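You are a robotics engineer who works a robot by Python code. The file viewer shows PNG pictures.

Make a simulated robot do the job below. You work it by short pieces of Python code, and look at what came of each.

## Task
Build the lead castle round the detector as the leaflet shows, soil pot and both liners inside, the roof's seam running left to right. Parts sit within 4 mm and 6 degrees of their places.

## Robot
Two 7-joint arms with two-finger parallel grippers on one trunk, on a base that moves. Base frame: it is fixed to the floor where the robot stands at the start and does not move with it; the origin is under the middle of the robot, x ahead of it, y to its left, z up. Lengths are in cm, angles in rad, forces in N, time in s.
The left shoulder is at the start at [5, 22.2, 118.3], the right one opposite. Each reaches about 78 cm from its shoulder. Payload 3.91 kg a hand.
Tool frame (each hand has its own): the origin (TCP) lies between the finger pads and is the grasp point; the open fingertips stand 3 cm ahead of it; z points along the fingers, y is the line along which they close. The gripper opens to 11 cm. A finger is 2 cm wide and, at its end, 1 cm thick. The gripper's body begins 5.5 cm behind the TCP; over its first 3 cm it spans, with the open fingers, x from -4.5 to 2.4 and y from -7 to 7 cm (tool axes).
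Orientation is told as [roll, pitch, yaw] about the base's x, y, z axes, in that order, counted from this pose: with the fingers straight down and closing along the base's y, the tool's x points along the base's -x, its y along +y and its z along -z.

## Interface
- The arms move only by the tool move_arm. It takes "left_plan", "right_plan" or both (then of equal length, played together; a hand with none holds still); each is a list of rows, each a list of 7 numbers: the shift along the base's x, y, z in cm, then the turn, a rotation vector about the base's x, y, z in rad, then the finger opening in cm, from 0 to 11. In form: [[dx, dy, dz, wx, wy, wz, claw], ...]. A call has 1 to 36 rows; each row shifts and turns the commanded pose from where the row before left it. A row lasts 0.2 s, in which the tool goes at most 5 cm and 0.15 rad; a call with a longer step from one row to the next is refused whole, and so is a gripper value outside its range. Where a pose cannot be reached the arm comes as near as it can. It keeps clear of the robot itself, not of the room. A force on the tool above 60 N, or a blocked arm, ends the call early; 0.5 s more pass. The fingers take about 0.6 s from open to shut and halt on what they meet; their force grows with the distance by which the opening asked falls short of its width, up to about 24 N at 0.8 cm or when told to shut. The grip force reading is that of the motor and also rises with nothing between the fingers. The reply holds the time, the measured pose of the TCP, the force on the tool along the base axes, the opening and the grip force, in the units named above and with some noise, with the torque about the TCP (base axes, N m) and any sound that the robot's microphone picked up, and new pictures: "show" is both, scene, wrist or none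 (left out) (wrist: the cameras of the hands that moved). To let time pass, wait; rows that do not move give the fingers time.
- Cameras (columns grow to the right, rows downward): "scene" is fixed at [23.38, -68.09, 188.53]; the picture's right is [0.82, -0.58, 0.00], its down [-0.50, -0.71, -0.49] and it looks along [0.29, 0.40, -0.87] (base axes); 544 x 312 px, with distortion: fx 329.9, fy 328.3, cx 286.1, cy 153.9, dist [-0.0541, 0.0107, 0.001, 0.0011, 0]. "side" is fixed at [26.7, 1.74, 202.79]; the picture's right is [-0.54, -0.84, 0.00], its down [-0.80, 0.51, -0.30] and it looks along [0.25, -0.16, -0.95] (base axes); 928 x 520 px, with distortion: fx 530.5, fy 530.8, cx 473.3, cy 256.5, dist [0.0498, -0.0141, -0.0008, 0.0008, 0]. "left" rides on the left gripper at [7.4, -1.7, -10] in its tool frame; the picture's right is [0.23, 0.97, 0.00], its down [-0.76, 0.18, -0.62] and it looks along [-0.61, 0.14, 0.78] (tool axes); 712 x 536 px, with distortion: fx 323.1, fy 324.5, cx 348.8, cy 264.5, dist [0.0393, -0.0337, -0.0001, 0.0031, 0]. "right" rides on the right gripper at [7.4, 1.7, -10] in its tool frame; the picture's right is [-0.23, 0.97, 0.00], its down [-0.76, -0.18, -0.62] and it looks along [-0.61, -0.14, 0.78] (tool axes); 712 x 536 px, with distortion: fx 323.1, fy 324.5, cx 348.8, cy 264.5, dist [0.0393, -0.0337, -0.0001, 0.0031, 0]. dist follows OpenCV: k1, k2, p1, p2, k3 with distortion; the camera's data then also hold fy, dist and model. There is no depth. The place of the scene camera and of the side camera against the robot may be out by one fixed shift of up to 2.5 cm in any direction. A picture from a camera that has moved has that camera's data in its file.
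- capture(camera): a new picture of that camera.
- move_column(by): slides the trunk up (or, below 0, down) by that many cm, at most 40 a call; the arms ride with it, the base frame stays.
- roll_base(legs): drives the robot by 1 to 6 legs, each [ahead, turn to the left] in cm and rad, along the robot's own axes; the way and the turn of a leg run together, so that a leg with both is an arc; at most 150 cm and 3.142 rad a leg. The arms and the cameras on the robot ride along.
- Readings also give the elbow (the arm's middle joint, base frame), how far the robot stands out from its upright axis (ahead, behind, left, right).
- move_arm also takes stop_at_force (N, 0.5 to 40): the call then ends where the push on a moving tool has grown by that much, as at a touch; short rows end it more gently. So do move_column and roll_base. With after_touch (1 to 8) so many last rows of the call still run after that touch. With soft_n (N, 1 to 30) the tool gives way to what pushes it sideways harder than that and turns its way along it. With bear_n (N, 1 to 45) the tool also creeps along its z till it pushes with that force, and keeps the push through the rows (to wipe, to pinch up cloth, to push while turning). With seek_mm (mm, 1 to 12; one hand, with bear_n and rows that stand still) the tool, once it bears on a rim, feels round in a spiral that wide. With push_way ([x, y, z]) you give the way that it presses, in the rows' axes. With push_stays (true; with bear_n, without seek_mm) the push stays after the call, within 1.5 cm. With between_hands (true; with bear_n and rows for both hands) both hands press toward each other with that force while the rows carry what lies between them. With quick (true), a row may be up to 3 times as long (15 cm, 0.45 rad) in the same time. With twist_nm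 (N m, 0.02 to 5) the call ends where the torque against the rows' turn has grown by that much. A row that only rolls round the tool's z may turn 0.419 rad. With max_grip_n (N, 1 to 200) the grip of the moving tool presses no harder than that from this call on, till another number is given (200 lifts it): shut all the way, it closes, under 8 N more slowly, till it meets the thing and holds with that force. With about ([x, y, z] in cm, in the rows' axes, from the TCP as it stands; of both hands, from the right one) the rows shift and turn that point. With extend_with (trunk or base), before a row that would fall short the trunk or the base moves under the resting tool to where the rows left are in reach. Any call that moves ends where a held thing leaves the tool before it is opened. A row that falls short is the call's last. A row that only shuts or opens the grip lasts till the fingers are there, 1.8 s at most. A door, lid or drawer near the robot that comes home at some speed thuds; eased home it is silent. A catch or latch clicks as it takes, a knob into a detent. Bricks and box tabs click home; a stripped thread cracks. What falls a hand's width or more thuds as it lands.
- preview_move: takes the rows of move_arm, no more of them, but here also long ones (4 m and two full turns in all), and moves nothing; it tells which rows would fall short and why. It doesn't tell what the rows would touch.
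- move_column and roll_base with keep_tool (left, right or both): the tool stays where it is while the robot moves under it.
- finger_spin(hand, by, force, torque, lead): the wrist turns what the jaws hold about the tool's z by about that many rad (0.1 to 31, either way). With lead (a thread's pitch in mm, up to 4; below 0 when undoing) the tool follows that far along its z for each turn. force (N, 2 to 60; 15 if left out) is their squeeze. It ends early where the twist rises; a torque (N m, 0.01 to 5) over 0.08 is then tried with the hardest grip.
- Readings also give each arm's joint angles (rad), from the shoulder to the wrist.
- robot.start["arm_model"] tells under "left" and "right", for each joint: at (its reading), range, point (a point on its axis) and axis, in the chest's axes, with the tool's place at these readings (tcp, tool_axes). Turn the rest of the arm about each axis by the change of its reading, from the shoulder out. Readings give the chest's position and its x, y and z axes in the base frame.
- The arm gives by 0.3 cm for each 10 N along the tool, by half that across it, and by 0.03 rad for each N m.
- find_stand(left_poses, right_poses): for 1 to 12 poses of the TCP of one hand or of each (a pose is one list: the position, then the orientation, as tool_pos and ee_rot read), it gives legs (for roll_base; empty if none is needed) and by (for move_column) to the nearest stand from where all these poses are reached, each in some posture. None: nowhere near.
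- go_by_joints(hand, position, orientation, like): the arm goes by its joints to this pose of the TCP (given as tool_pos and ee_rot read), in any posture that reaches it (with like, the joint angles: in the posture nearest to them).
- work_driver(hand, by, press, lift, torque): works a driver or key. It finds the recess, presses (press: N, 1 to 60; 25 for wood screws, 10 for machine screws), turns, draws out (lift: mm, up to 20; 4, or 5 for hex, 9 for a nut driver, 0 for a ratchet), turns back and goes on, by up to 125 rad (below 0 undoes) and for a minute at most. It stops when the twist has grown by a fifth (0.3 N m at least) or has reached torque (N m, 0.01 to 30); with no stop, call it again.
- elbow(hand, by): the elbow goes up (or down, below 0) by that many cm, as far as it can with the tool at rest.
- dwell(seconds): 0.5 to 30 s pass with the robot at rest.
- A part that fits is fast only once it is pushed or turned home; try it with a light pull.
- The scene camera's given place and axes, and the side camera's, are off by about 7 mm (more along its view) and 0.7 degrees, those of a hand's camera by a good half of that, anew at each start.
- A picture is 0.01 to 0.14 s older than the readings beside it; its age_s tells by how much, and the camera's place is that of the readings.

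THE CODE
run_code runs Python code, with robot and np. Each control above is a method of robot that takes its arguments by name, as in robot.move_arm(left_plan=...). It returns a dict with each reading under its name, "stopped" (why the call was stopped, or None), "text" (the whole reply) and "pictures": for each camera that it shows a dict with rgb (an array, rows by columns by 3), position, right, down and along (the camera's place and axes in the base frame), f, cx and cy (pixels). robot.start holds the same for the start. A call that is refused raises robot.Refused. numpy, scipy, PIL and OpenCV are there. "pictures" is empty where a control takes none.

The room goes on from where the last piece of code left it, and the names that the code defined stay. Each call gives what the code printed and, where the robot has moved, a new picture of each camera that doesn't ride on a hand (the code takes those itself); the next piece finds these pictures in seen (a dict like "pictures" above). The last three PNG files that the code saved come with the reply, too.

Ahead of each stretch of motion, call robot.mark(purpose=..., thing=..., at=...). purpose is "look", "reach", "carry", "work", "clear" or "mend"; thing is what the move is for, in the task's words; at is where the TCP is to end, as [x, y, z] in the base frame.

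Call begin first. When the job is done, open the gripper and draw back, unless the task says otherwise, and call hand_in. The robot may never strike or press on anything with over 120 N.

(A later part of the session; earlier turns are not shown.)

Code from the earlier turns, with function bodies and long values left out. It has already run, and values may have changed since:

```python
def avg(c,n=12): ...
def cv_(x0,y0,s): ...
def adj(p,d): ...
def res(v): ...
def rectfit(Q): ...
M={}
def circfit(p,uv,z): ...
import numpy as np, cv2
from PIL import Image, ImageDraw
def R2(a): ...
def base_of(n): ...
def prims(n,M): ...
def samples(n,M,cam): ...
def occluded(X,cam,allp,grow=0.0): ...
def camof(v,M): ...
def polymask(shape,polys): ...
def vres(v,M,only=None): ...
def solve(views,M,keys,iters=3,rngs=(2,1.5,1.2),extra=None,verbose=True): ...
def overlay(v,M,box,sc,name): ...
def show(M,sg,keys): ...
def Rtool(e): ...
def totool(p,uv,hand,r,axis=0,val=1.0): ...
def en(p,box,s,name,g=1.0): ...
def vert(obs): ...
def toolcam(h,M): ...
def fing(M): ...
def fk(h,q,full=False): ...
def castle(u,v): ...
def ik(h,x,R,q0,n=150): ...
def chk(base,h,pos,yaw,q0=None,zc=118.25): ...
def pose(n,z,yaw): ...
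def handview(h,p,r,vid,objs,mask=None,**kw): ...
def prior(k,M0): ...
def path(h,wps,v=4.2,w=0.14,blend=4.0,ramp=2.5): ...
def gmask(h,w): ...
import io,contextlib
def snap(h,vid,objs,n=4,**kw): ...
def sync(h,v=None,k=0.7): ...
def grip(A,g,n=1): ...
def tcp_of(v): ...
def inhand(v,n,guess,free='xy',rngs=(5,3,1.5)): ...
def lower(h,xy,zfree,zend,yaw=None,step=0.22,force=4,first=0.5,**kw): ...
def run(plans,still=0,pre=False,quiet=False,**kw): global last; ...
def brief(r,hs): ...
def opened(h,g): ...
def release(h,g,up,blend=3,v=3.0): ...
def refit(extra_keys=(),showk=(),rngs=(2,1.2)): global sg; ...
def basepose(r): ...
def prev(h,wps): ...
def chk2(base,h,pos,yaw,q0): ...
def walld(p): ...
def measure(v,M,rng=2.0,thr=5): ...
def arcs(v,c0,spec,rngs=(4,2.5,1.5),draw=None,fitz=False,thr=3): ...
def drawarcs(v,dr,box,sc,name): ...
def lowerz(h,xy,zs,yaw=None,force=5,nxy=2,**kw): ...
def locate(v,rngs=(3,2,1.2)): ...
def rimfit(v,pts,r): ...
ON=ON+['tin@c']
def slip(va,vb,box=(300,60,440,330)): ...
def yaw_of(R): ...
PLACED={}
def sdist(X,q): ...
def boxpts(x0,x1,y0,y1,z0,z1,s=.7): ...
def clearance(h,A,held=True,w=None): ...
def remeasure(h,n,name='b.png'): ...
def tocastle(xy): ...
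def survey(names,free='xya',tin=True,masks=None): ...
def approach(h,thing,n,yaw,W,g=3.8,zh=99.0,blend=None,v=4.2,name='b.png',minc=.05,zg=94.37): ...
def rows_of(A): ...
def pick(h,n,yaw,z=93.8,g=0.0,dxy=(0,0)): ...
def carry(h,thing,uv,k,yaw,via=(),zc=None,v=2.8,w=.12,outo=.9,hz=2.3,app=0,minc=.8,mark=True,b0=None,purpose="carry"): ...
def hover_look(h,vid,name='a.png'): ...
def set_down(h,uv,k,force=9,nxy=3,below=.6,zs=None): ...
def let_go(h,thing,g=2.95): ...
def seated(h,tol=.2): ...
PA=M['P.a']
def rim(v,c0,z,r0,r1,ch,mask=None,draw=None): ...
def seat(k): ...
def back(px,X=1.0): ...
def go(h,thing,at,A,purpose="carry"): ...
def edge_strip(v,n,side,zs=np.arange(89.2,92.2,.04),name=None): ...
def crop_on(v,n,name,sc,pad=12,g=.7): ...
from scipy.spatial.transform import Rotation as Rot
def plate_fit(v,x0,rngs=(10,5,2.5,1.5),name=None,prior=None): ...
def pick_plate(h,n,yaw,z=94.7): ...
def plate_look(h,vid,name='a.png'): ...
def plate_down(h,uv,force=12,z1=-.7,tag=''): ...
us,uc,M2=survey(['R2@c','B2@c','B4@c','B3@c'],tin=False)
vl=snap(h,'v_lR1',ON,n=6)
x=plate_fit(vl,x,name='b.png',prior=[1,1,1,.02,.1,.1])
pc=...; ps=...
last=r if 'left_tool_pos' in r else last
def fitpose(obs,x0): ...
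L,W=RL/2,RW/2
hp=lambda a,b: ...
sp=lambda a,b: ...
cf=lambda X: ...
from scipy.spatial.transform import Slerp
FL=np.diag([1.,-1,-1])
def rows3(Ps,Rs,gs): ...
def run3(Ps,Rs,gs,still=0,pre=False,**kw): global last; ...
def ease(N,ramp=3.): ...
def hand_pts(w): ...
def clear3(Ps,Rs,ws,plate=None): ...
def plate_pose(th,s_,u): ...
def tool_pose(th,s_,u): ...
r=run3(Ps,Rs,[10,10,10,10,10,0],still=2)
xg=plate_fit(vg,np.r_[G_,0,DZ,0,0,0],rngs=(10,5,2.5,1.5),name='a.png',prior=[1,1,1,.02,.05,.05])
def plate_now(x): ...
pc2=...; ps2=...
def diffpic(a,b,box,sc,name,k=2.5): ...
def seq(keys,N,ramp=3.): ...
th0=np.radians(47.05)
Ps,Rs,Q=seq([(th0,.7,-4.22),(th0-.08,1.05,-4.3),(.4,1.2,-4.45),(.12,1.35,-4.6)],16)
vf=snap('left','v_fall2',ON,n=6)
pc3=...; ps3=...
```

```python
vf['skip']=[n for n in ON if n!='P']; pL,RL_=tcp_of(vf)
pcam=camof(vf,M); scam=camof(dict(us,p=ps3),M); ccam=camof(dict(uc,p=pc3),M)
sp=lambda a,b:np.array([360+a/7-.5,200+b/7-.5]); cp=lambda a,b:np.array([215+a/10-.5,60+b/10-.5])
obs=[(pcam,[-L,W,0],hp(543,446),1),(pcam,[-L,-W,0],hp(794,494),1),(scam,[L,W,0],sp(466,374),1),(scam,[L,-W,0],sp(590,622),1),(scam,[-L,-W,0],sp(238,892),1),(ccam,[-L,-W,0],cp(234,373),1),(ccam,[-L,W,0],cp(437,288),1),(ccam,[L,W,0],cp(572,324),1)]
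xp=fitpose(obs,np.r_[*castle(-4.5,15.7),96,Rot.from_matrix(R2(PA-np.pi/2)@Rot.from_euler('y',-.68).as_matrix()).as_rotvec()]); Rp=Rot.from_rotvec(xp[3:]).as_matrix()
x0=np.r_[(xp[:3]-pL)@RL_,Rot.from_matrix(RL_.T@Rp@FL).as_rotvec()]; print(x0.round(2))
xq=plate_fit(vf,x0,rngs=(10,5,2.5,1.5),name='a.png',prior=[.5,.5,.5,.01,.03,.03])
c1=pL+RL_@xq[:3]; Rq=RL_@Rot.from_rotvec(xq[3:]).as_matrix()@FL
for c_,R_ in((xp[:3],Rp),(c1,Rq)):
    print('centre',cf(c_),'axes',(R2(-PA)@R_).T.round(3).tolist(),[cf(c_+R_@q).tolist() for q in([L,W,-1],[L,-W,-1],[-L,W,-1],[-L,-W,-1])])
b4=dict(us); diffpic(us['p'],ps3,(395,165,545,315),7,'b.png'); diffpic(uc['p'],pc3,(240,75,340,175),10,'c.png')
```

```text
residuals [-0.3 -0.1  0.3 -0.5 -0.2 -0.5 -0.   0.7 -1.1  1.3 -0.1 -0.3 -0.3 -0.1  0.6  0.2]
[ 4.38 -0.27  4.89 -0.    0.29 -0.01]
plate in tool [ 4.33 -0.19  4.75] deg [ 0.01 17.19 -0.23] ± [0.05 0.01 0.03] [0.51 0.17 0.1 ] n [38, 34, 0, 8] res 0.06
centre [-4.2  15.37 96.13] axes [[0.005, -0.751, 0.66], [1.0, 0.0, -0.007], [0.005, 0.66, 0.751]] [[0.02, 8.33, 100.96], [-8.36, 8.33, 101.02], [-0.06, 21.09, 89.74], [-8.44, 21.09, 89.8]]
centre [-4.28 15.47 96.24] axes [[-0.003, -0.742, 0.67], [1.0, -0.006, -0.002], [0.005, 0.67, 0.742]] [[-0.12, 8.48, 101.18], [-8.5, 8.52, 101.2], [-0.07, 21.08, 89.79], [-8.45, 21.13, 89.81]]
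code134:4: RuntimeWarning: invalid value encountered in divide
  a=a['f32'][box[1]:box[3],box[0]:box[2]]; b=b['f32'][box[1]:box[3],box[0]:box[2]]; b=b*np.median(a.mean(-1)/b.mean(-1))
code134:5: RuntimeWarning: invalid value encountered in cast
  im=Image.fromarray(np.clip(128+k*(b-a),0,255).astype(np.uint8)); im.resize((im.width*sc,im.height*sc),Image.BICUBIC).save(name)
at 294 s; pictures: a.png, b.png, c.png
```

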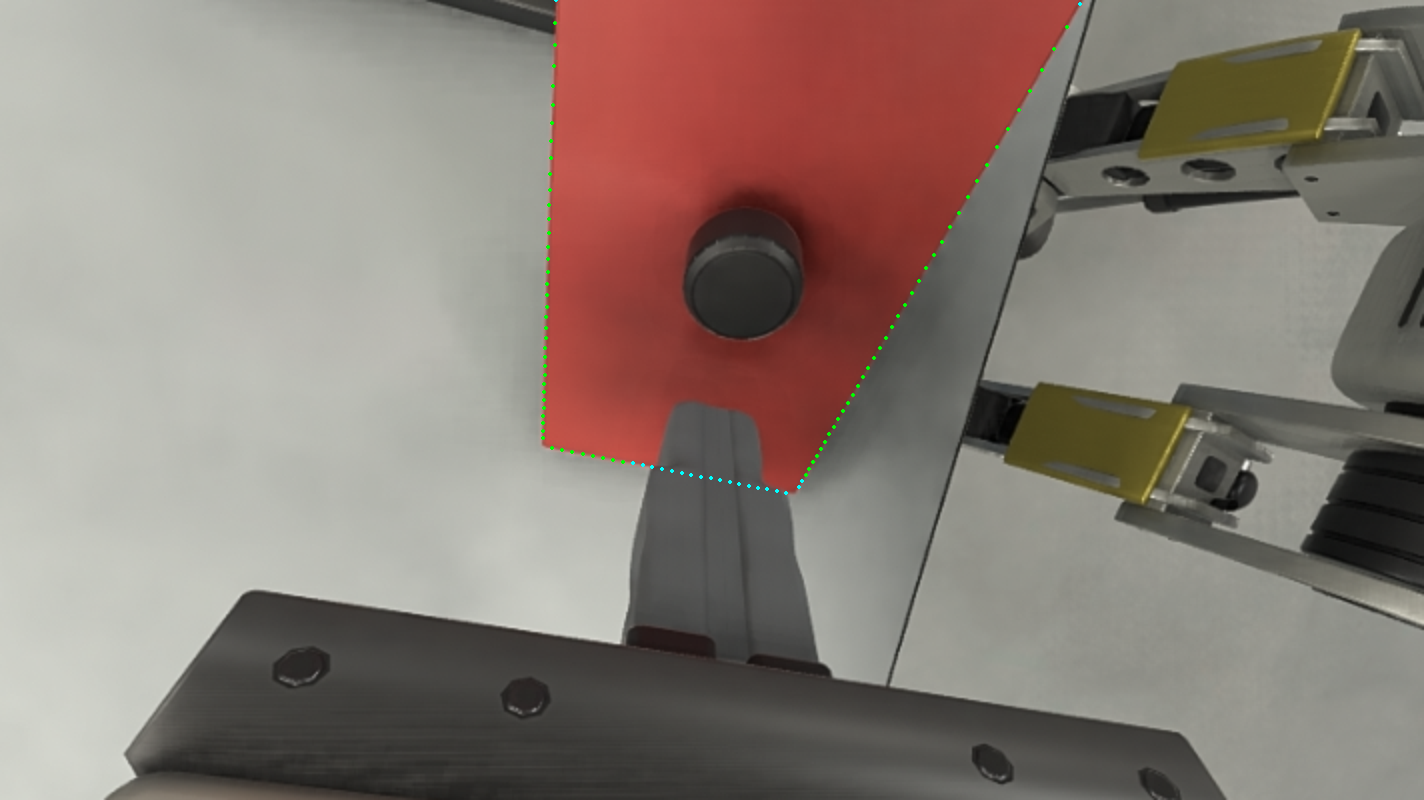

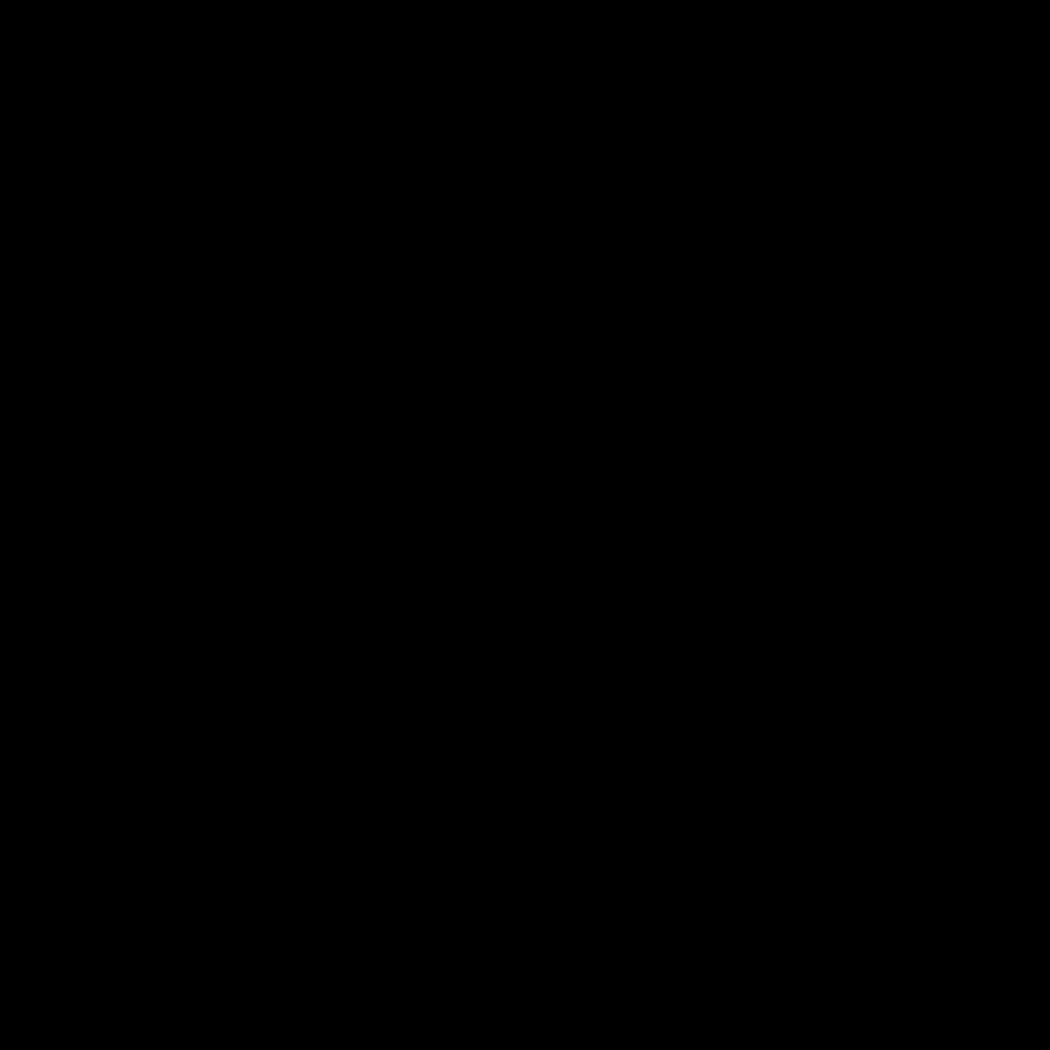

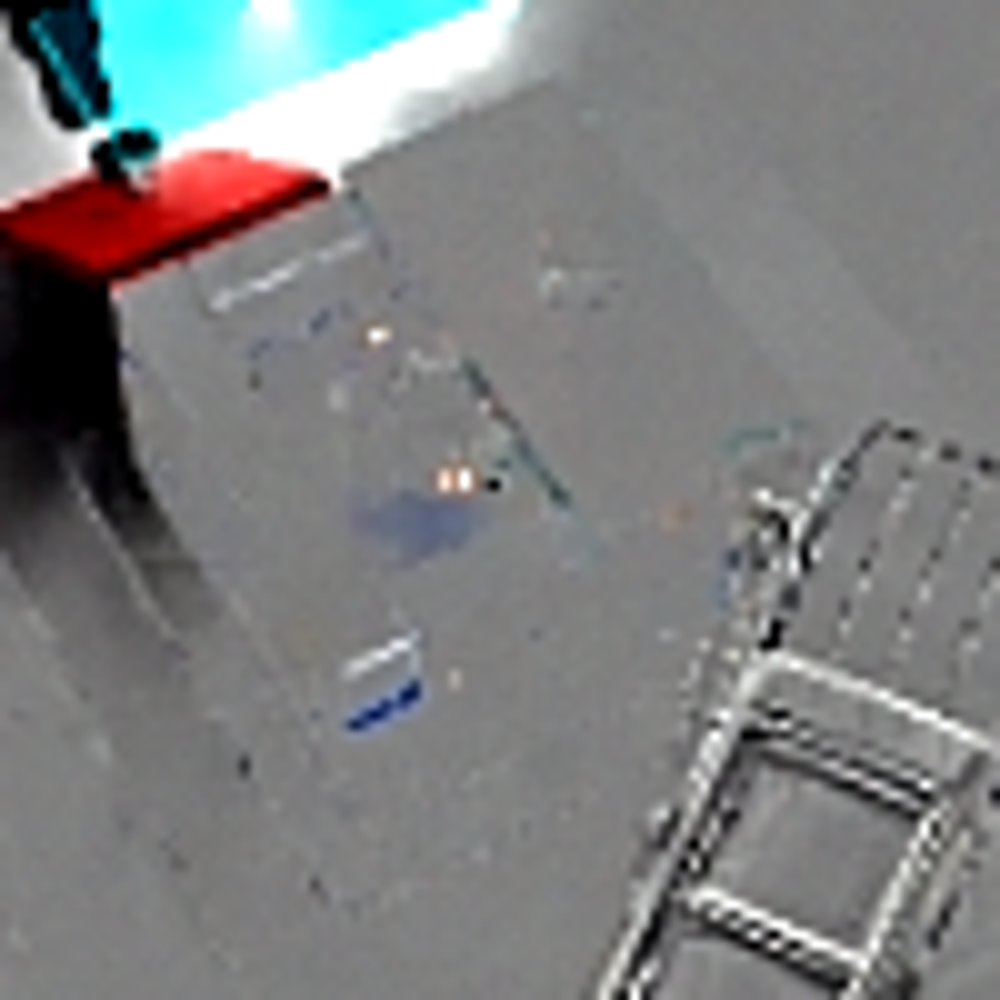

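```python
def Rplate(th): return R2(PA-np.pi/2)@Rot.from_euler('y',-th).as_matrix()
def by_nose(th,u,v_,z): R=Rplate(th); return np.r_[castle(u,v_),z]-R@[8.5,0,-1],R   # plate from its nose's bottom edge
TH0=np.radians(41.8); cP,RP=by_nose(TH0,-4.26,8.48,101.28); print(cf(cP),cf(cP+RP@[-8.5,0,-1]))
def grip_rel(h,al,Xc,dep=1.35):
    s=1 if h=='left' else -1; z=np.array([s*np.sin(al),0,-np.cos(al)]); x=np.array([s*np.cos(al),0,np.sin(al)])
    return np.array([Xc,0,-dep])-3*z+x, np.c_[x,np.cross(z,x),z]
GR={'left':grip_rel('left',np.radians(10),-7.3),'right':grip_rel('right',np.radians(40),6.9)}; print(GR)
def hand_at(h,c,R): return c+R@GR[h][0],R@GR[h][1]
def run2(T,still=0,pre=False,**kw):
    global last
    pl={h+'_plan':[[float(a) for a in q] for q in rows3(*T[h])]+[[0,0,0,0,0,0,float(T[h][2][-1])]]*still for h in T}
    if pre: t=robot.preview_move(**pl)['text']; print(len(list(pl.values())[0]),'rows:',t); return t
    r=robot.move_arm(**pl,**kw); last=r; print('stopped:',r['stopped'],'t',r['t'],[l for l in r['text'].split('\n') if 'hear' in l or 'sound' in l])
    for h in T:
        R=Rtool(r[h+'_ee_rot']); print(' ',h,'pos',cf(np.array(r[h+'_tool_pos'])),'err',(R2(-PA)@(r[h+'_tool_pos']-T[h][0][-1])).round(2),'rot err',np.degrees(Rot.from_matrix(T[h][1][-1].T@R).as_rotvec()).round(2),'F',(R2(-PA)@r.get(h+'_mean force',r[h+'_ft_force'])).round(1),'T',(R2(-PA)@r[h+'_torque']).round(2),'w',r[h+'_grip_width'],'elb',r[h+'_elbow'])
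    return r
def now(h): return np.array(last[h+'_tool_pos'],float),Rtool(last[h+'_ee_rot'])
def hand_pts2(h,w):
    sy=-1 if h=='left' else 1
    return dict(fing=np.vstack([boxpts(-1,1,s*w/2,s*(w/2+th),z0,z1,.5) for s in(1,-1) for th,z0,z1 in((1.05,0,3),(1.5,-5.5,0))]),
                body=np.vstack([boxpts(-4.5,2.4,-7,7,-12,-5.5,1.2),boxpts(5.4,9.8,sy*1.7-2.3,sy*1.7+2.3,-13,-8,1.2),boxpts(-5,5,-5,5,-24,-12,2)]))
from scipy.spatial import cKDTree
def clear2(T,ws=None,plate=None,held=None,top=7):
    res={}; sc=[(n,q) for n in ON for q in prims(n,M) if q[0] in('box','cyl')]; N=len(list(T.values())[0][0])
    for i in range(N):
        parts={}
        for h in T:
            for k,Q in hand_pts2(h,ws[h][i] if ws else T[h][2][i]).items(): parts[h[0]+k]=T[h][0][i]+Q@T[h][1][i].T
        if held is not None: parts['plate']=held[i][0]+np.vstack([boxpts(-8.5,8.5,-4.2,4.2,-1,0,.5),boxpts(-5.85,5.85,-1.6,4.05,-1.4,-1,.5)])@held[i][1].T
        for k,X in parts.items():
            ds=[(sdist(X,q).min(),n) for n,q in sc]+[(X[:,2].min()-90,'table')]
            if plate is not None and k!='plate':
                Y=(X-plate[0])@plate[1]; d=np.abs(Y-[0,0,-.7])-[8.5,4.2,.7]; ds.append(((np.linalg.norm(np.maximum(d,0),axis=1)+np.minimum(d.max(1),0)).min(),'R1'))
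                ds.append((np.hypot(np.maximum(np.hypot(Y[:,0],Y[:,1])-1.25,0),np.maximum(np.abs(Y[:,2]-1.1)-1.1,0)).min(),'knob'))
            if k=='lbody' and 'rbody' in parts: ds.append((cKDTree(parts['rbody']).query(X)[0].min(),'rbody'))
            for dd,n in ds:
                if dd<res.get((k,n),(9,))[0]: res[(k,n)]=(dd,i)
    print('clearance',[(k,n,round(float(dd),2),i) for (k,n),(dd,i) in sorted(res.items(),key=lambda e:e[1][0])[:top]]); return min(e[0] for e in res.values())
def bez(pts,s):
    from math import comb
    n=len(pts)-1; return np.array([sum(comb(n,i)*t**i*(1-t)**(n-i)*np.array(q,float) for i,q in enumerate(pts)) for t in s])
def slerp(Ra,Rb,s): return list(Slerp([0,1],Rot.from_matrix([Ra,Rb]))(np.clip(s,0,1)).as_matrix())
N=14; T={}
p0,R0=now('left'); pg,Rg=hand_at('left',cP,RP); pre_=pg-Rg[:,2]*2.6; s=np.r_[ease(7,2),np.ones(N-7)]
T['left']=(bez([p0,pre_-Rg[:,2]*2.5+[0,0,1],pre_],s),slerp(R0,Rg,s),np.r_[0,np.full(N,10.)])
p0,R0=now('right'); pg,Rg=hand_at('right',cP,RP); pre_=pg-Rg[:,2]*3.4; s=ease(N,2.2); print(cf(pg))
tt=np.linspace(0,1,200); B=bez([p0,p0*.5+pre_*.5+[0,0,2],pre_+[0,-3,5],pre_+[0,0,3],pre_],tt); S=np.r_[0,np.cumsum(np.linalg.norm(np.diff(B,axis=0),axis=1))]
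T['right']=(np.stack([np.interp(s*S[-1],S,B[:,i]) for i in range(3)],1),slerp(R0,Rg,s),np.r_[9.5,np.full(N,10.)])
print(np.array([cf(q) for q in T['right'][0]]))
clear2(T,ws={'left':[0,0,3,6]+[10]*(N-3),'right':[10]*(N+1)},plate=(cP,RP)); run2(T,pre=True); TA=T
keys=[(TH0,-4.26,8.48,101.28),(TH0-.1,-4.3,9.0,101.9),(TH0/2,-4.9,9.4,102.9),(0,-5.62,9.0,103.3),(0,-5.62,0,103.3),(0,-5.62,-8.5,103.3),(0,-5.62,-8.5,102.35)]
PP=[by_nose(*k) for k in keys]
T2={h:(np.array([hand_at(h,*q)[0] for q in PP]),[hand_at(h,*q)[1] for q in PP],np.zeros(len(PP))) for h in GR}
clear2({h:tuple(a[:1] for a in T2[h]) for h in GR},ws={h:[10] for h in GR},plate=(cP,RP)); clear2(T2,ws={h:[8.4]*7 for h in GR},held=PP,top=12)
T3={h:(np.vstack([T[h][0],T2[h][0]]),T[h][1]+T2[h][1],np.r_[T[h][2],np.full(7,8.4)]) for h in GR}; run2(T3,pre=True)
```

```text
[-4.26 15.48 96.36] [-4.26 21.15 89.95]
{'left': (array([-6.84,  0.  ,  1.78]), array([[ 0.98,  0.  ,  0.17],
       [ 0.  , -1.  ,  0.  ],
       [ 0.17,  0.  , -0.98]])), 'right': (array([8.06, 0.  , 1.59]), array([[-0.77,  0.  , -0.64],
       [ 0.  ,  1.  ,  0.  ],
       [ 0.64,  0.  , -0.77]]))}
[ -4.26  10.53 102.92]
[[ -3.18 -27.45 109.78]
 [ -3.21 -26.28 109.8 ]
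 [ -3.28 -23.64 109.85]
 [ -3.36 -20.43 109.92]
 [ -3.45 -17.21 110.  ]
 [ -3.52 -13.99 110.09]
 [ -3.6  -10.77 110.17]
 [ -3.68  -7.56 110.23]
 [ -3.76  -4.34 110.26]
 [ -3.84  -1.12 110.23]
 [ -3.92   2.1  110.11]
 [ -4.02   5.3  109.81]
 [ -4.14   8.42 109.07]
 [ -4.24  10.42 107.46]
 [ -4.26  10.64 106.32]]
clearance [('rfing', 'R2@c', 1.18, 14), ('lfing', 'R1', 1.45, 7), ('lfing', 'knob', 1.51, 0), ('rfing', 'R1', 1.6, 14), ('rfing', 'B2@c', 1.93, 14), ('rfing', 'B3@c', 2.08, 14), ('lfing', 'table', 2.1, 7)]
14 rows: every row is in reach
clearance [('lfing', 'table', 0.49, 0), ('lfing', 'R1', 0.8, 0), ('rfing', 'R1', 0.8, 0), ('rfing', 'B2@c', 0.99, 0), ('rfing', 'R2@c', 1.0, 0), ('rfing', 'B3@c', 1.26, 0), ('rfing', 'Y1@c', 2.06, 0)]
clearance [('plate', 'table', -0.05, 0), ('plate', 'B3@c', 0.02, 0), ('plate', 'B2@c', 0.04, 0), ('rfing', 'B4@c', 0.23, 6), ('lfing', 'B2@c', 0.23, 6), ('plate', 'B4@c', 0.27, 6), ('plate', 'R2@c', 0.43, 0), ('lfing', 'table', 0.49, 0), ('lfing', 'R2@c', 0.52, 6), ('rfing', 'R2@c', 0.54, 6), ('rfing', 'B3@c', 0.98, 0), ('rfing', 'B2@c', 0.99, 0)]
21 rows: every row is in reach
at 294 s; pictures: scene, side
```

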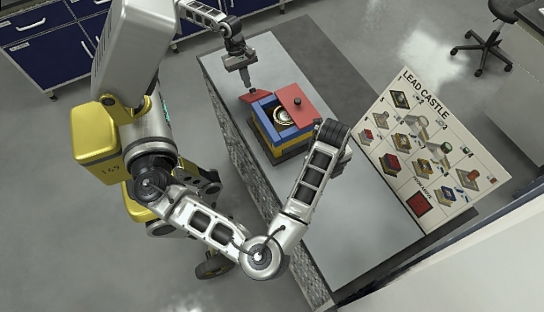

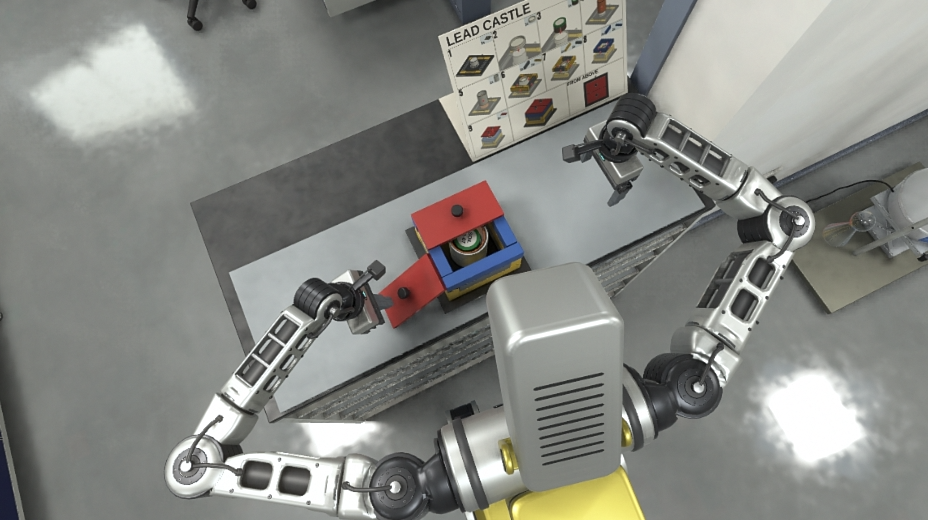

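```python
robot.mark(purpose="mend",thing="roof plate",at=list(hand_at('right',cP,RP)[0]))
r=run2(TA); assert not r['stopped']
FR={'left':FL,'right':np.diag([-1.,1,-1])}
def see(h,c,R,name,rngs=(10,5,2.5,1.5),prior=[.5,.5,.5,.015,.03,.03],x0=None):
    v=snap(h,'v_t'+h+str(len(M)),ON,n=6); p,Rt=tcp_of(v)
    if x0 is None: x0=np.r_[(c-p)@Rt,Rot.from_matrix(Rt.T@R@FR[h]).as_rotvec()]
    x=plate_fit(v,x0,rngs=rngs,name=name,prior=prior); c1=p+Rt@x[:3]; R1_=Rt@Rot.from_rotvec(x[3:]).as_matrix()@FR[h]; Q=R2(-PA)@R1_
    tp=-x[:3]@Rot.from_rotvec(x[3:]).as_matrix()@FR[h]; z=Rot.from_rotvec(x[3:]).as_matrix()@FR[h]; corner=tp+3*z[2]-z[0]
    print('  ',h,'sees centre',cf(c1),'pitch',round(np.degrees(np.arcsin(Q[2,0])),1),'roll',round(np.degrees(np.arcsin(Q[2,1])),2),'yaw',round(np.degrees(np.arctan2(Q[1,1],Q[0,1])),2),'finger corner in plate',corner.round(2))
    return v,x,c1,R1_
SL=see('left',cP,RP,'a.png'); SR=see('right',cP,RP,'b.png')
```

```text
stopped: None t 296.8 []
  left pos [-4.31 23.77 94.92] err [-0.05 -0.04  0.18] rot err [-0.08  0.05  0.15] F [ 0.  -0.2 -0.3] T [-0.01 -0.01  0.01] w 10.04 elb [38.49, 43.16, 114.98]
  right pos [ -4.12  10.53 106.1 ] err [ 0.14 -0.11 -0.22] rot err [ 0.11 -0.26 -0.07] F [-0.2  0.5  0.4] T [-0.01 -0.02  0.01] w 10.0 elb [44.04, -29.86, 122.81]
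plate in tool [6.44 0.06 5.68] deg [ 0.06 -9.38 -0.26] ± [0.02 0.01 0.02] [0.37 0.32 0.13] n [34, 28, 0, 25] res 0.06
   left sees centre [-4.35 15.34 96.47] pitch 42.6 roll -0.08 yaw 0.16 finger corner in plate [-7.78  0.09  1.43]
plate in tool [ 5.01 -0.2   9.67] deg [  0.54 -40.98   0.2 ] ± [0.02 0.02 0.02] [0.92 0.24 0.32] n [32, 40, 0, 25] res 0.09
   right sees centre [-4.41 15.19 96.3 ] pitch 42.9 roll -0.52 yaw -0.17 finger corner in plate [8.92 0.19 1.1 ]
at 297 s; pictures: scene, side, a.png, b.png
```

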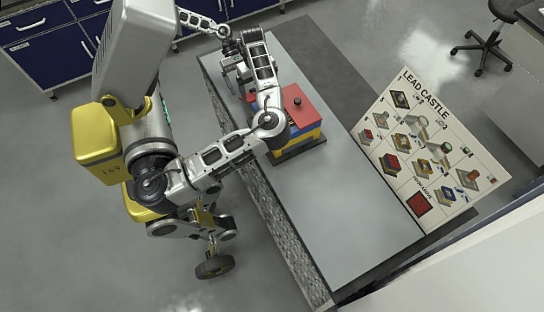

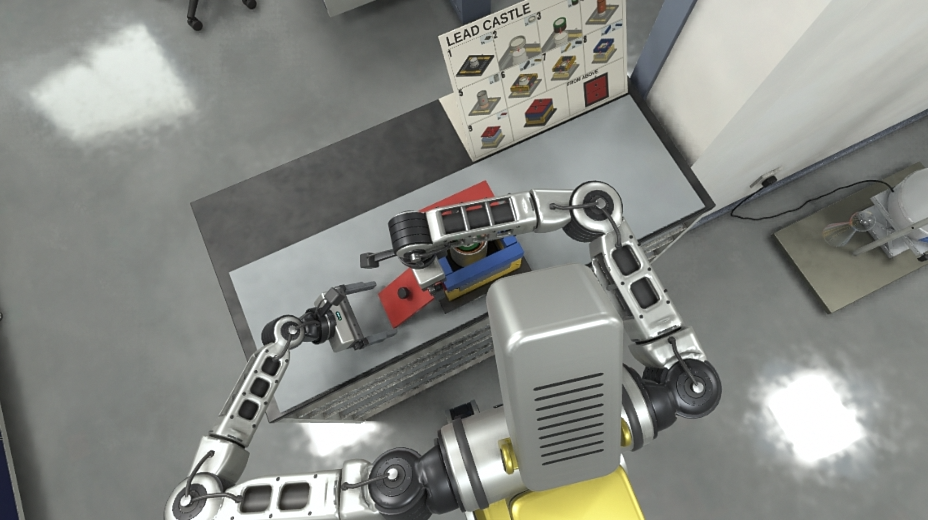

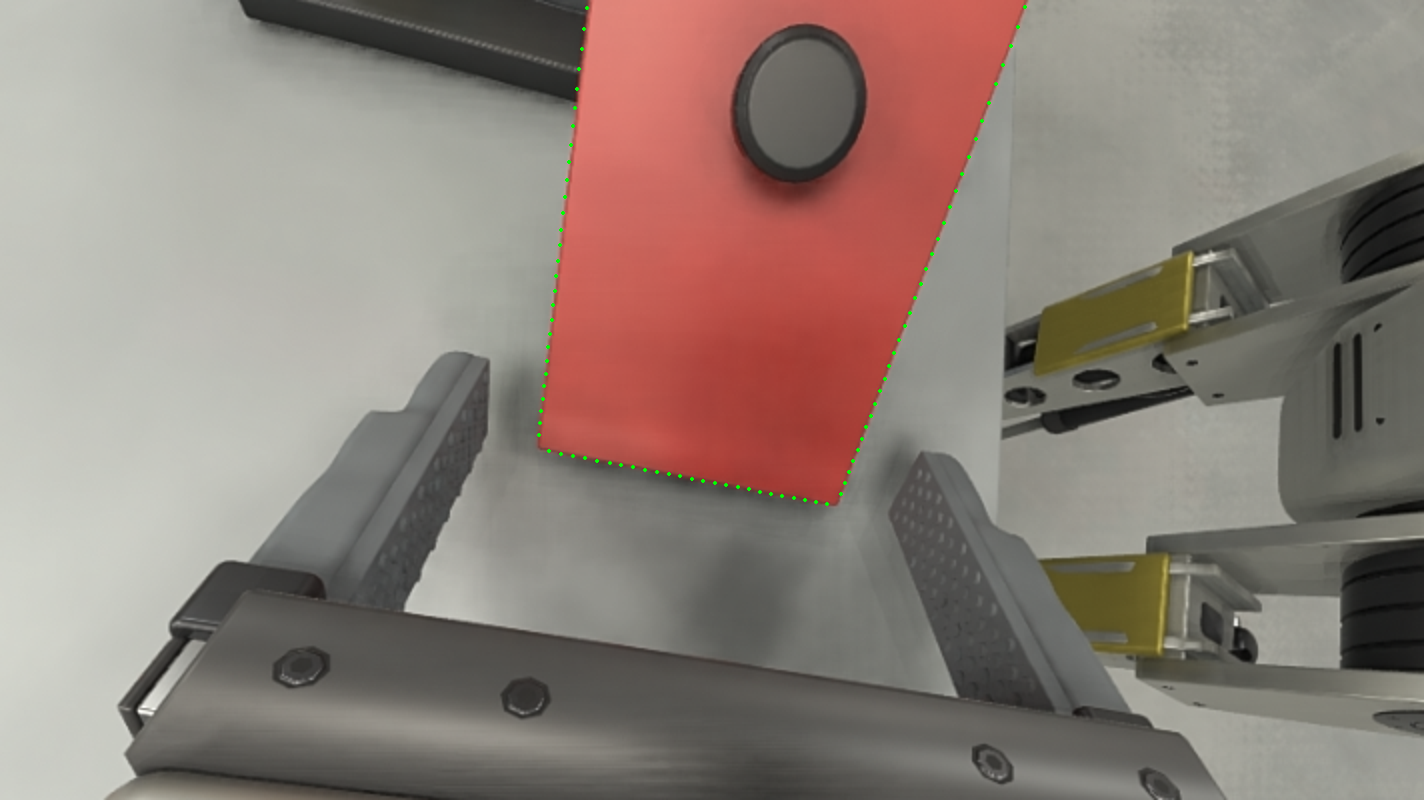

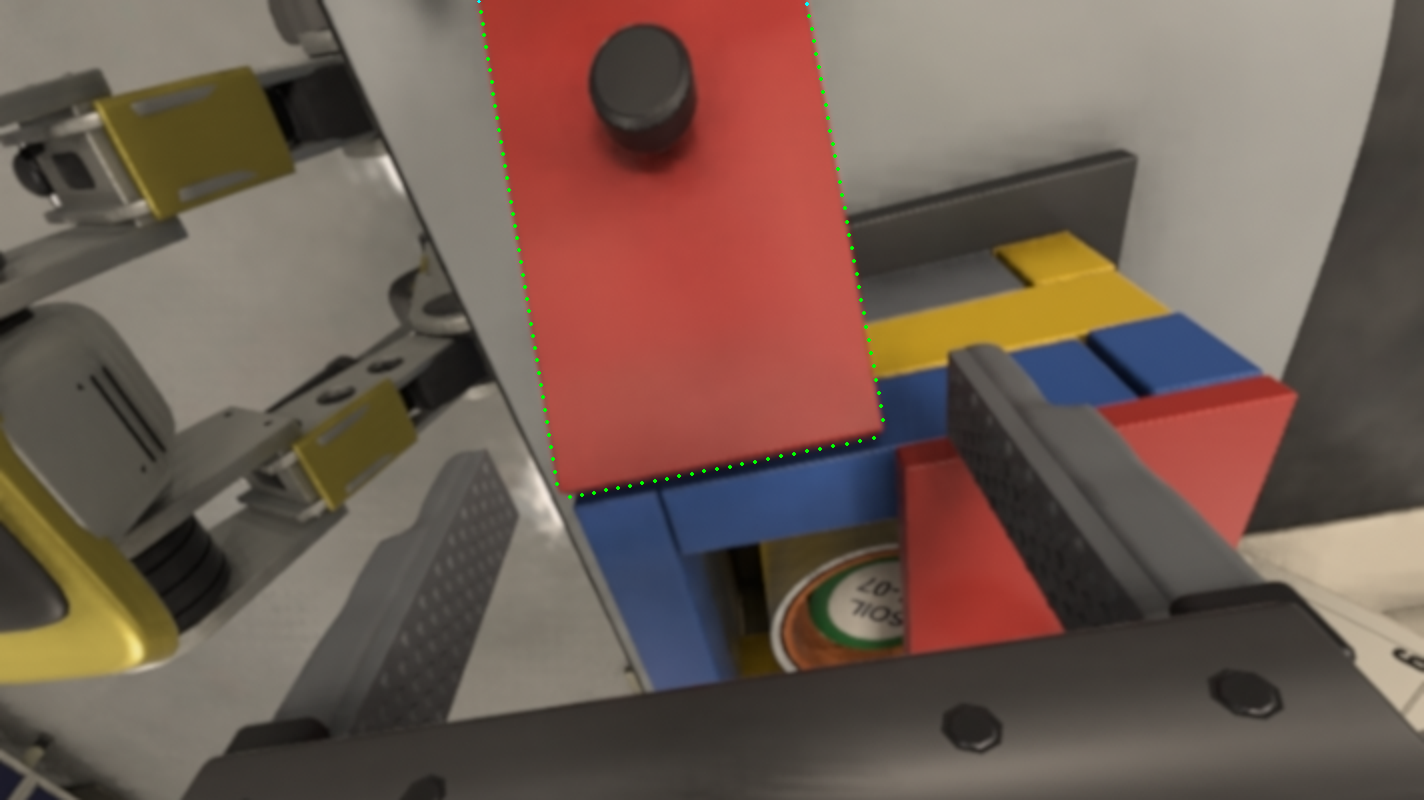

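```python
import inspect
pl=avg('left',2); pr=avg('right',2); ps=avg('side',2); pc=avg('scene',2)
Image.fromarray(np.hstack([pl['rgb'],pr['rgb']])).save('lr.png')
Image.fromarray(ps['rgb']).save('side.png')
Image.fromarray(pc['rgb']).resize((1088,624),Image.LANCZOS).save('scene.png')
print(last['text'])
```

```text
left 1.1384602
right 0.5608824
side 0.40579858
scene 0.39975923
t: 296.8
left_tool_pos: [56.6, 9.05, 94.92]
left_ee_rot: [-0.002, 0.905, 1.455]
left_ft_force: [0.0, -0.2, -0.3]
left_torque: [-0.01, -0.01, 0.01]
left_grip_width: 10.04
left_grasp_force: 0.0
left_joint angles: [1.124, 1.368, -1.471, 1.951, -0.864, 0.834, -1.333]
left_elbow: [38.49, 43.16, 114.98]
right_tool_pos: [55.32, -4.12, 106.1]
right_ee_rot: [-0.002, -0.036, -1.681]
right_ft_force: [-0.1, 0.5, 0.4]
right_torque: [-0.01, -0.02, 0.01]
right_grip_width: 10.0
right_grasp_force: 0.0
right_joint angles: [1.728, -0.047, -1.52, 1.405, -1.428, 1.674, -0.229]
right_elbow: [44.04, -29.86, 122.81]
left joints allow a turn about the tool's z of: [1.745, -4.363]
right joints allow a turn about the tool's z of: [3.316, -2.793]
trunk travel left (down, up): [-42.6, 5.7]
robot x, y, heading: [14.66, -3.85, -0.229]
stands out: [46.0, 29.3, 57.2, 29.3]
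chest position: [14.96, -3.82, 118.19]
chest axes: [[0.9741, -0.226, 0.0], [0.226, 0.9741, -0.0001], [0.0, 0.0001, 1.0]]
stops so far: 1
at 297 s; pictures: lr.png, side.png, scene.png
```

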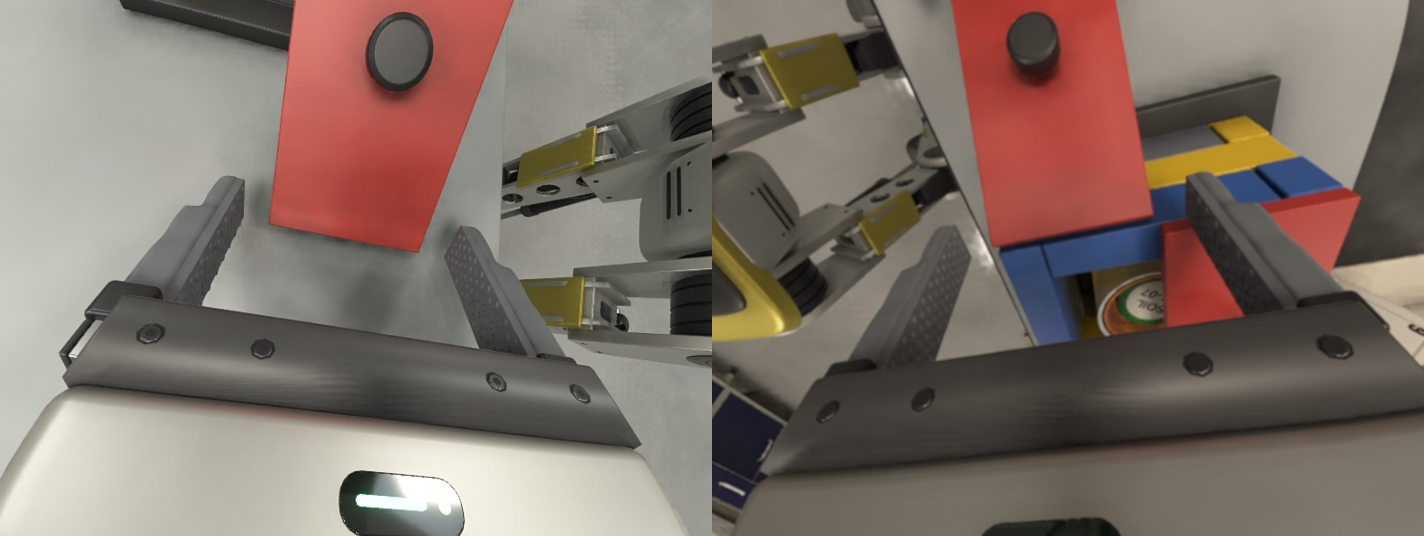

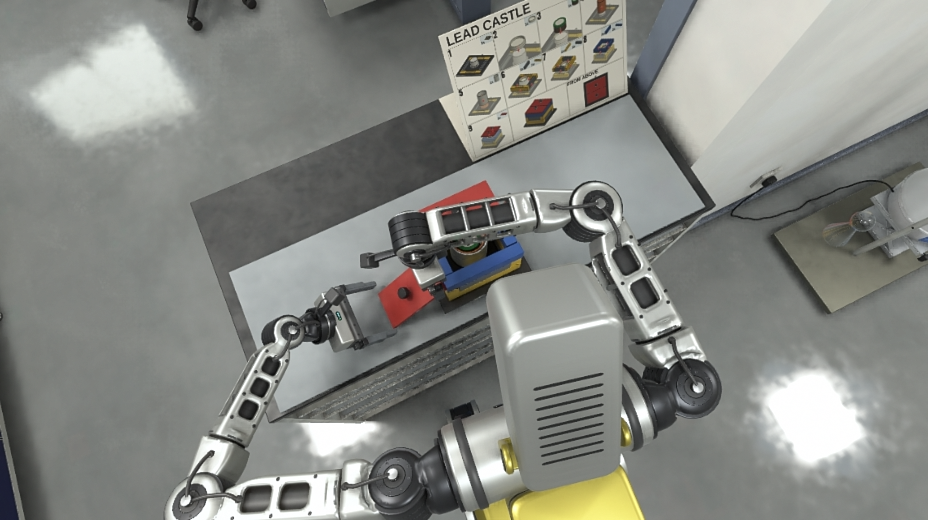

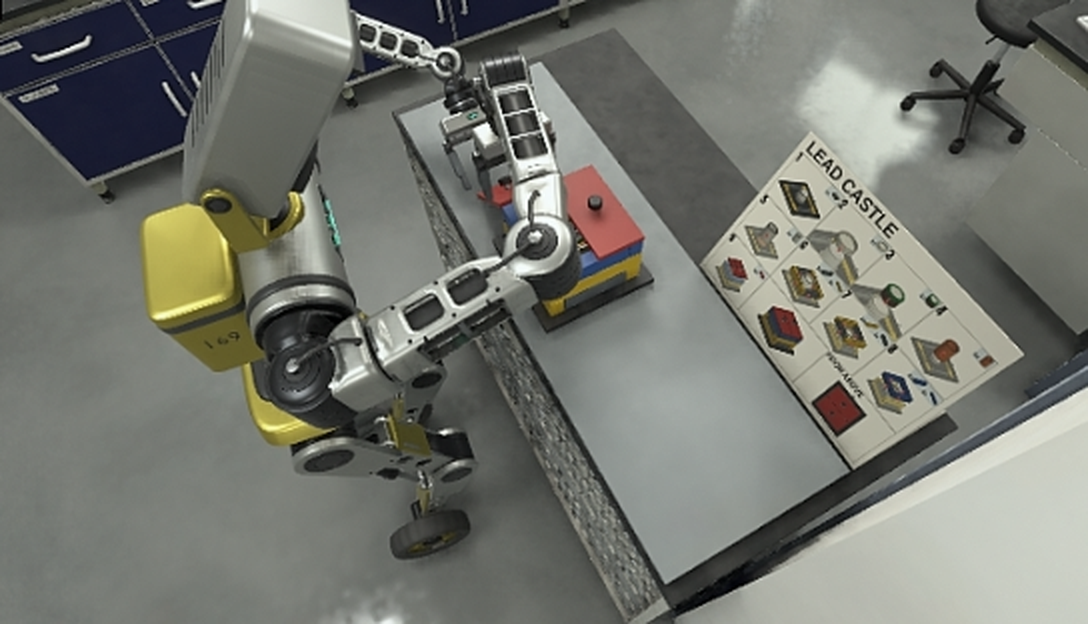

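```python
for h,S in(('left',SL),('right',SR)):
    v,x,c1,R1_=S; Q=R2(-PA)@R1_
    print(h,cf(c1),'pitch',np.degrees(np.arcsin(Q[2,0])).round(2),'roll',np.degrees(np.arcsin(Q[2,1])).round(2),'yaw',np.degrees(np.arctan2(Q[1,1],Q[0,1])).round(2))
    p,R=now(h); pt,Rt=hand_at(h,c1,R1_); pv,Rv=tcp_of(v)
    print('   tcp now',cf(p),'view tcp',cf(pv),'cmd',cf(TA[h][0][-1]),'target',cf(pt),'delta in tool',((pt-pv)@R).round(2),'rot delta tool deg',np.degrees(Rot.from_matrix(Rv.T@Rt).as_rotvec()).round(2))
Q=R2(-PA)@RP; print(cf(cP),np.degrees(np.arcsin(Q[2,0])).round(2),'roll',np.degrees(np.arcsin(Q[2,1])).round(2),'yaw',np.degrees(np.arctan2(Q[1,1],Q[0,1])).round(2))
print(ON, PLACED.keys())
```

```text
left [-4.35 15.34 96.47] pitch 42.63 roll -0.08 yaw 0.16
   tcp now [-4.31 23.77 94.92] view tcp [-4.28 23.78 94.88] cmd [-4.26 23.81 94.74] target [-4.38 21.57 93.14] delta in tool [-0.    0.09  2.81] rot delta tool deg [ 0.08  0.62 -0.26]
right [-4.41 15.19 96.3 ] pitch 42.9 roll -0.52 yaw -0.17
   tcp now [ -4.12  10.53 106.1 ] view tcp [ -4.17  10.51 106.14] cmd [ -4.26  10.64 106.32] target [ -4.36  10.37 102.96] delta in tool [-0.02 -0.18  3.19] rot delta tool deg [ 0.43 -0.98  0.37]
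[-4.26 15.48 96.36] 41.8 roll 0.0 yaw 0.0
['P', 'D', 'dish@c', 'pot@c', 'cu@c', 'tin@c', 'G1@c', 'G4@c', 'Y2@c', 'Y3@c', 'G3@c', 'G2@c', 'Y4@c', 'Y1@c', 'B2@c', 'B4@c', 'B3@c', 'B1@c', 'R2@c'] dict_keys(['G1@c', 'G4@c', 'Y2@c', 'Y3@c', 'G3@c', 'G2@c', 'Y4@c', 'Y1@c', 'B2@c', 'B4@c', 'B3@c', 'B1@c', 'R2@c'])
at 297 s; pictures: none, as the robot has not moved
```

```python
TH1=np.radians(42.5); cP1=np.r_[castle(-4.36,15.33),96.43]; RP1=Rplate(TH1)
s=ease(5,2); TB={}
for h in('left','right'):
    p0,R0=TA[h][0][-1],TA[h][1][-1]; p1,R1_=hand_at(h,cP1,RP1)
    if h=='right': p1=p1+R2(PA)@[-.05,0,.03]
    TB[h]=(p0+s[:,None]*(p1-p0),slerp(R0,R1_,s),np.linspace(10,9.7,len(s))); print(h,cf(p1))
clear2(TB,plate=(cP1,RP1))
t=run2(TB,pre=True)
```

```text
left [-4.36 21.57 93.12]
right [ -4.41  10.46 103.08]
clearance [('lfing', 'table', 0.5, 5), ('rfing', 'R1', 0.6, 5), ('lfing', 'R1', 0.65, 5), ('rfing', 'B2@c', 0.89, 5), ('rfing', 'R2@c', 0.91, 5), ('rfing', 'B3@c', 1.18, 5), ('rfing', 'Y1@c', 2.17, 5)]
5 rows: every row is in reach
at 297 s; pictures: scene, side
```

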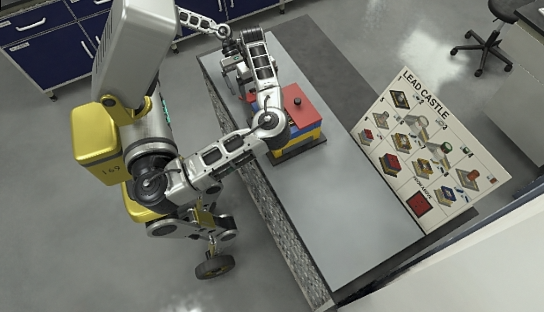

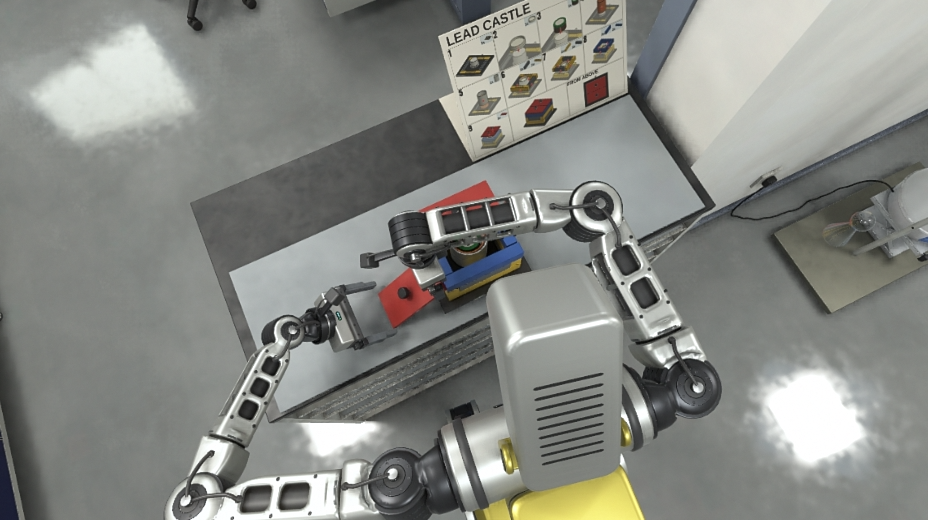

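```python
robot.mark(purpose="mend",thing="front roof plate",at=[float(a) for a in TB['left'][0][-1]])
r=run2(TB,still=0,stop_at_force=6)
SL2=see('left',cP1,RP1,'l.png'); SR2=see('right',cP1,RP1,'r.png')
```

```text
stopped: None t 298.8 []
  left pos [-4.45 21.29 93.15] err [-0.09 -0.28  0.03] rot err [-0.02 -0.13 -0.16] F [ 0.1 -0.3  0.3] T [ 0.   -0.01 -0.02] w 9.78 elb [40.19, 42.29, 113.71]
  right pos [ -4.38  10.42 102.81] err [ 0.03 -0.05 -0.27] rot err [-0.29  0.09 -0.07] F [-0.3  0.3 -1. ] T [-0.    0.01 -0.01] w 9.7 elb [44.03, -29.87, 121.35]
plate in tool [ 6.24 -0.03  2.84] deg [  0.3  -10.14   0.03] ± [0.02 0.01 0.02] [0.29 0.24 0.11] n [25, 28, 0, 25] res 0.11
   left sees centre [-4.4  15.34 96.39] pitch 42.2 roll 0.13 yaw 0.13 finger corner in plate [-7.1  -0.03 -1.43]
plate in tool [5.11 0.02 6.43] deg [  0.2  -40.1   -0.19] ± [0.02 0.02 0.02] [0.85 0.23 0.32] n [30, 35, 0, 25] res 0.17
   right sees centre [-4.38 15.28 96.26] pitch 42.4 roll -0.13 yaw 0.23 finger corner in plate [ 6.88 -0.05 -1.32]
at 299 s; pictures: scene, side, l.png, r.png
```

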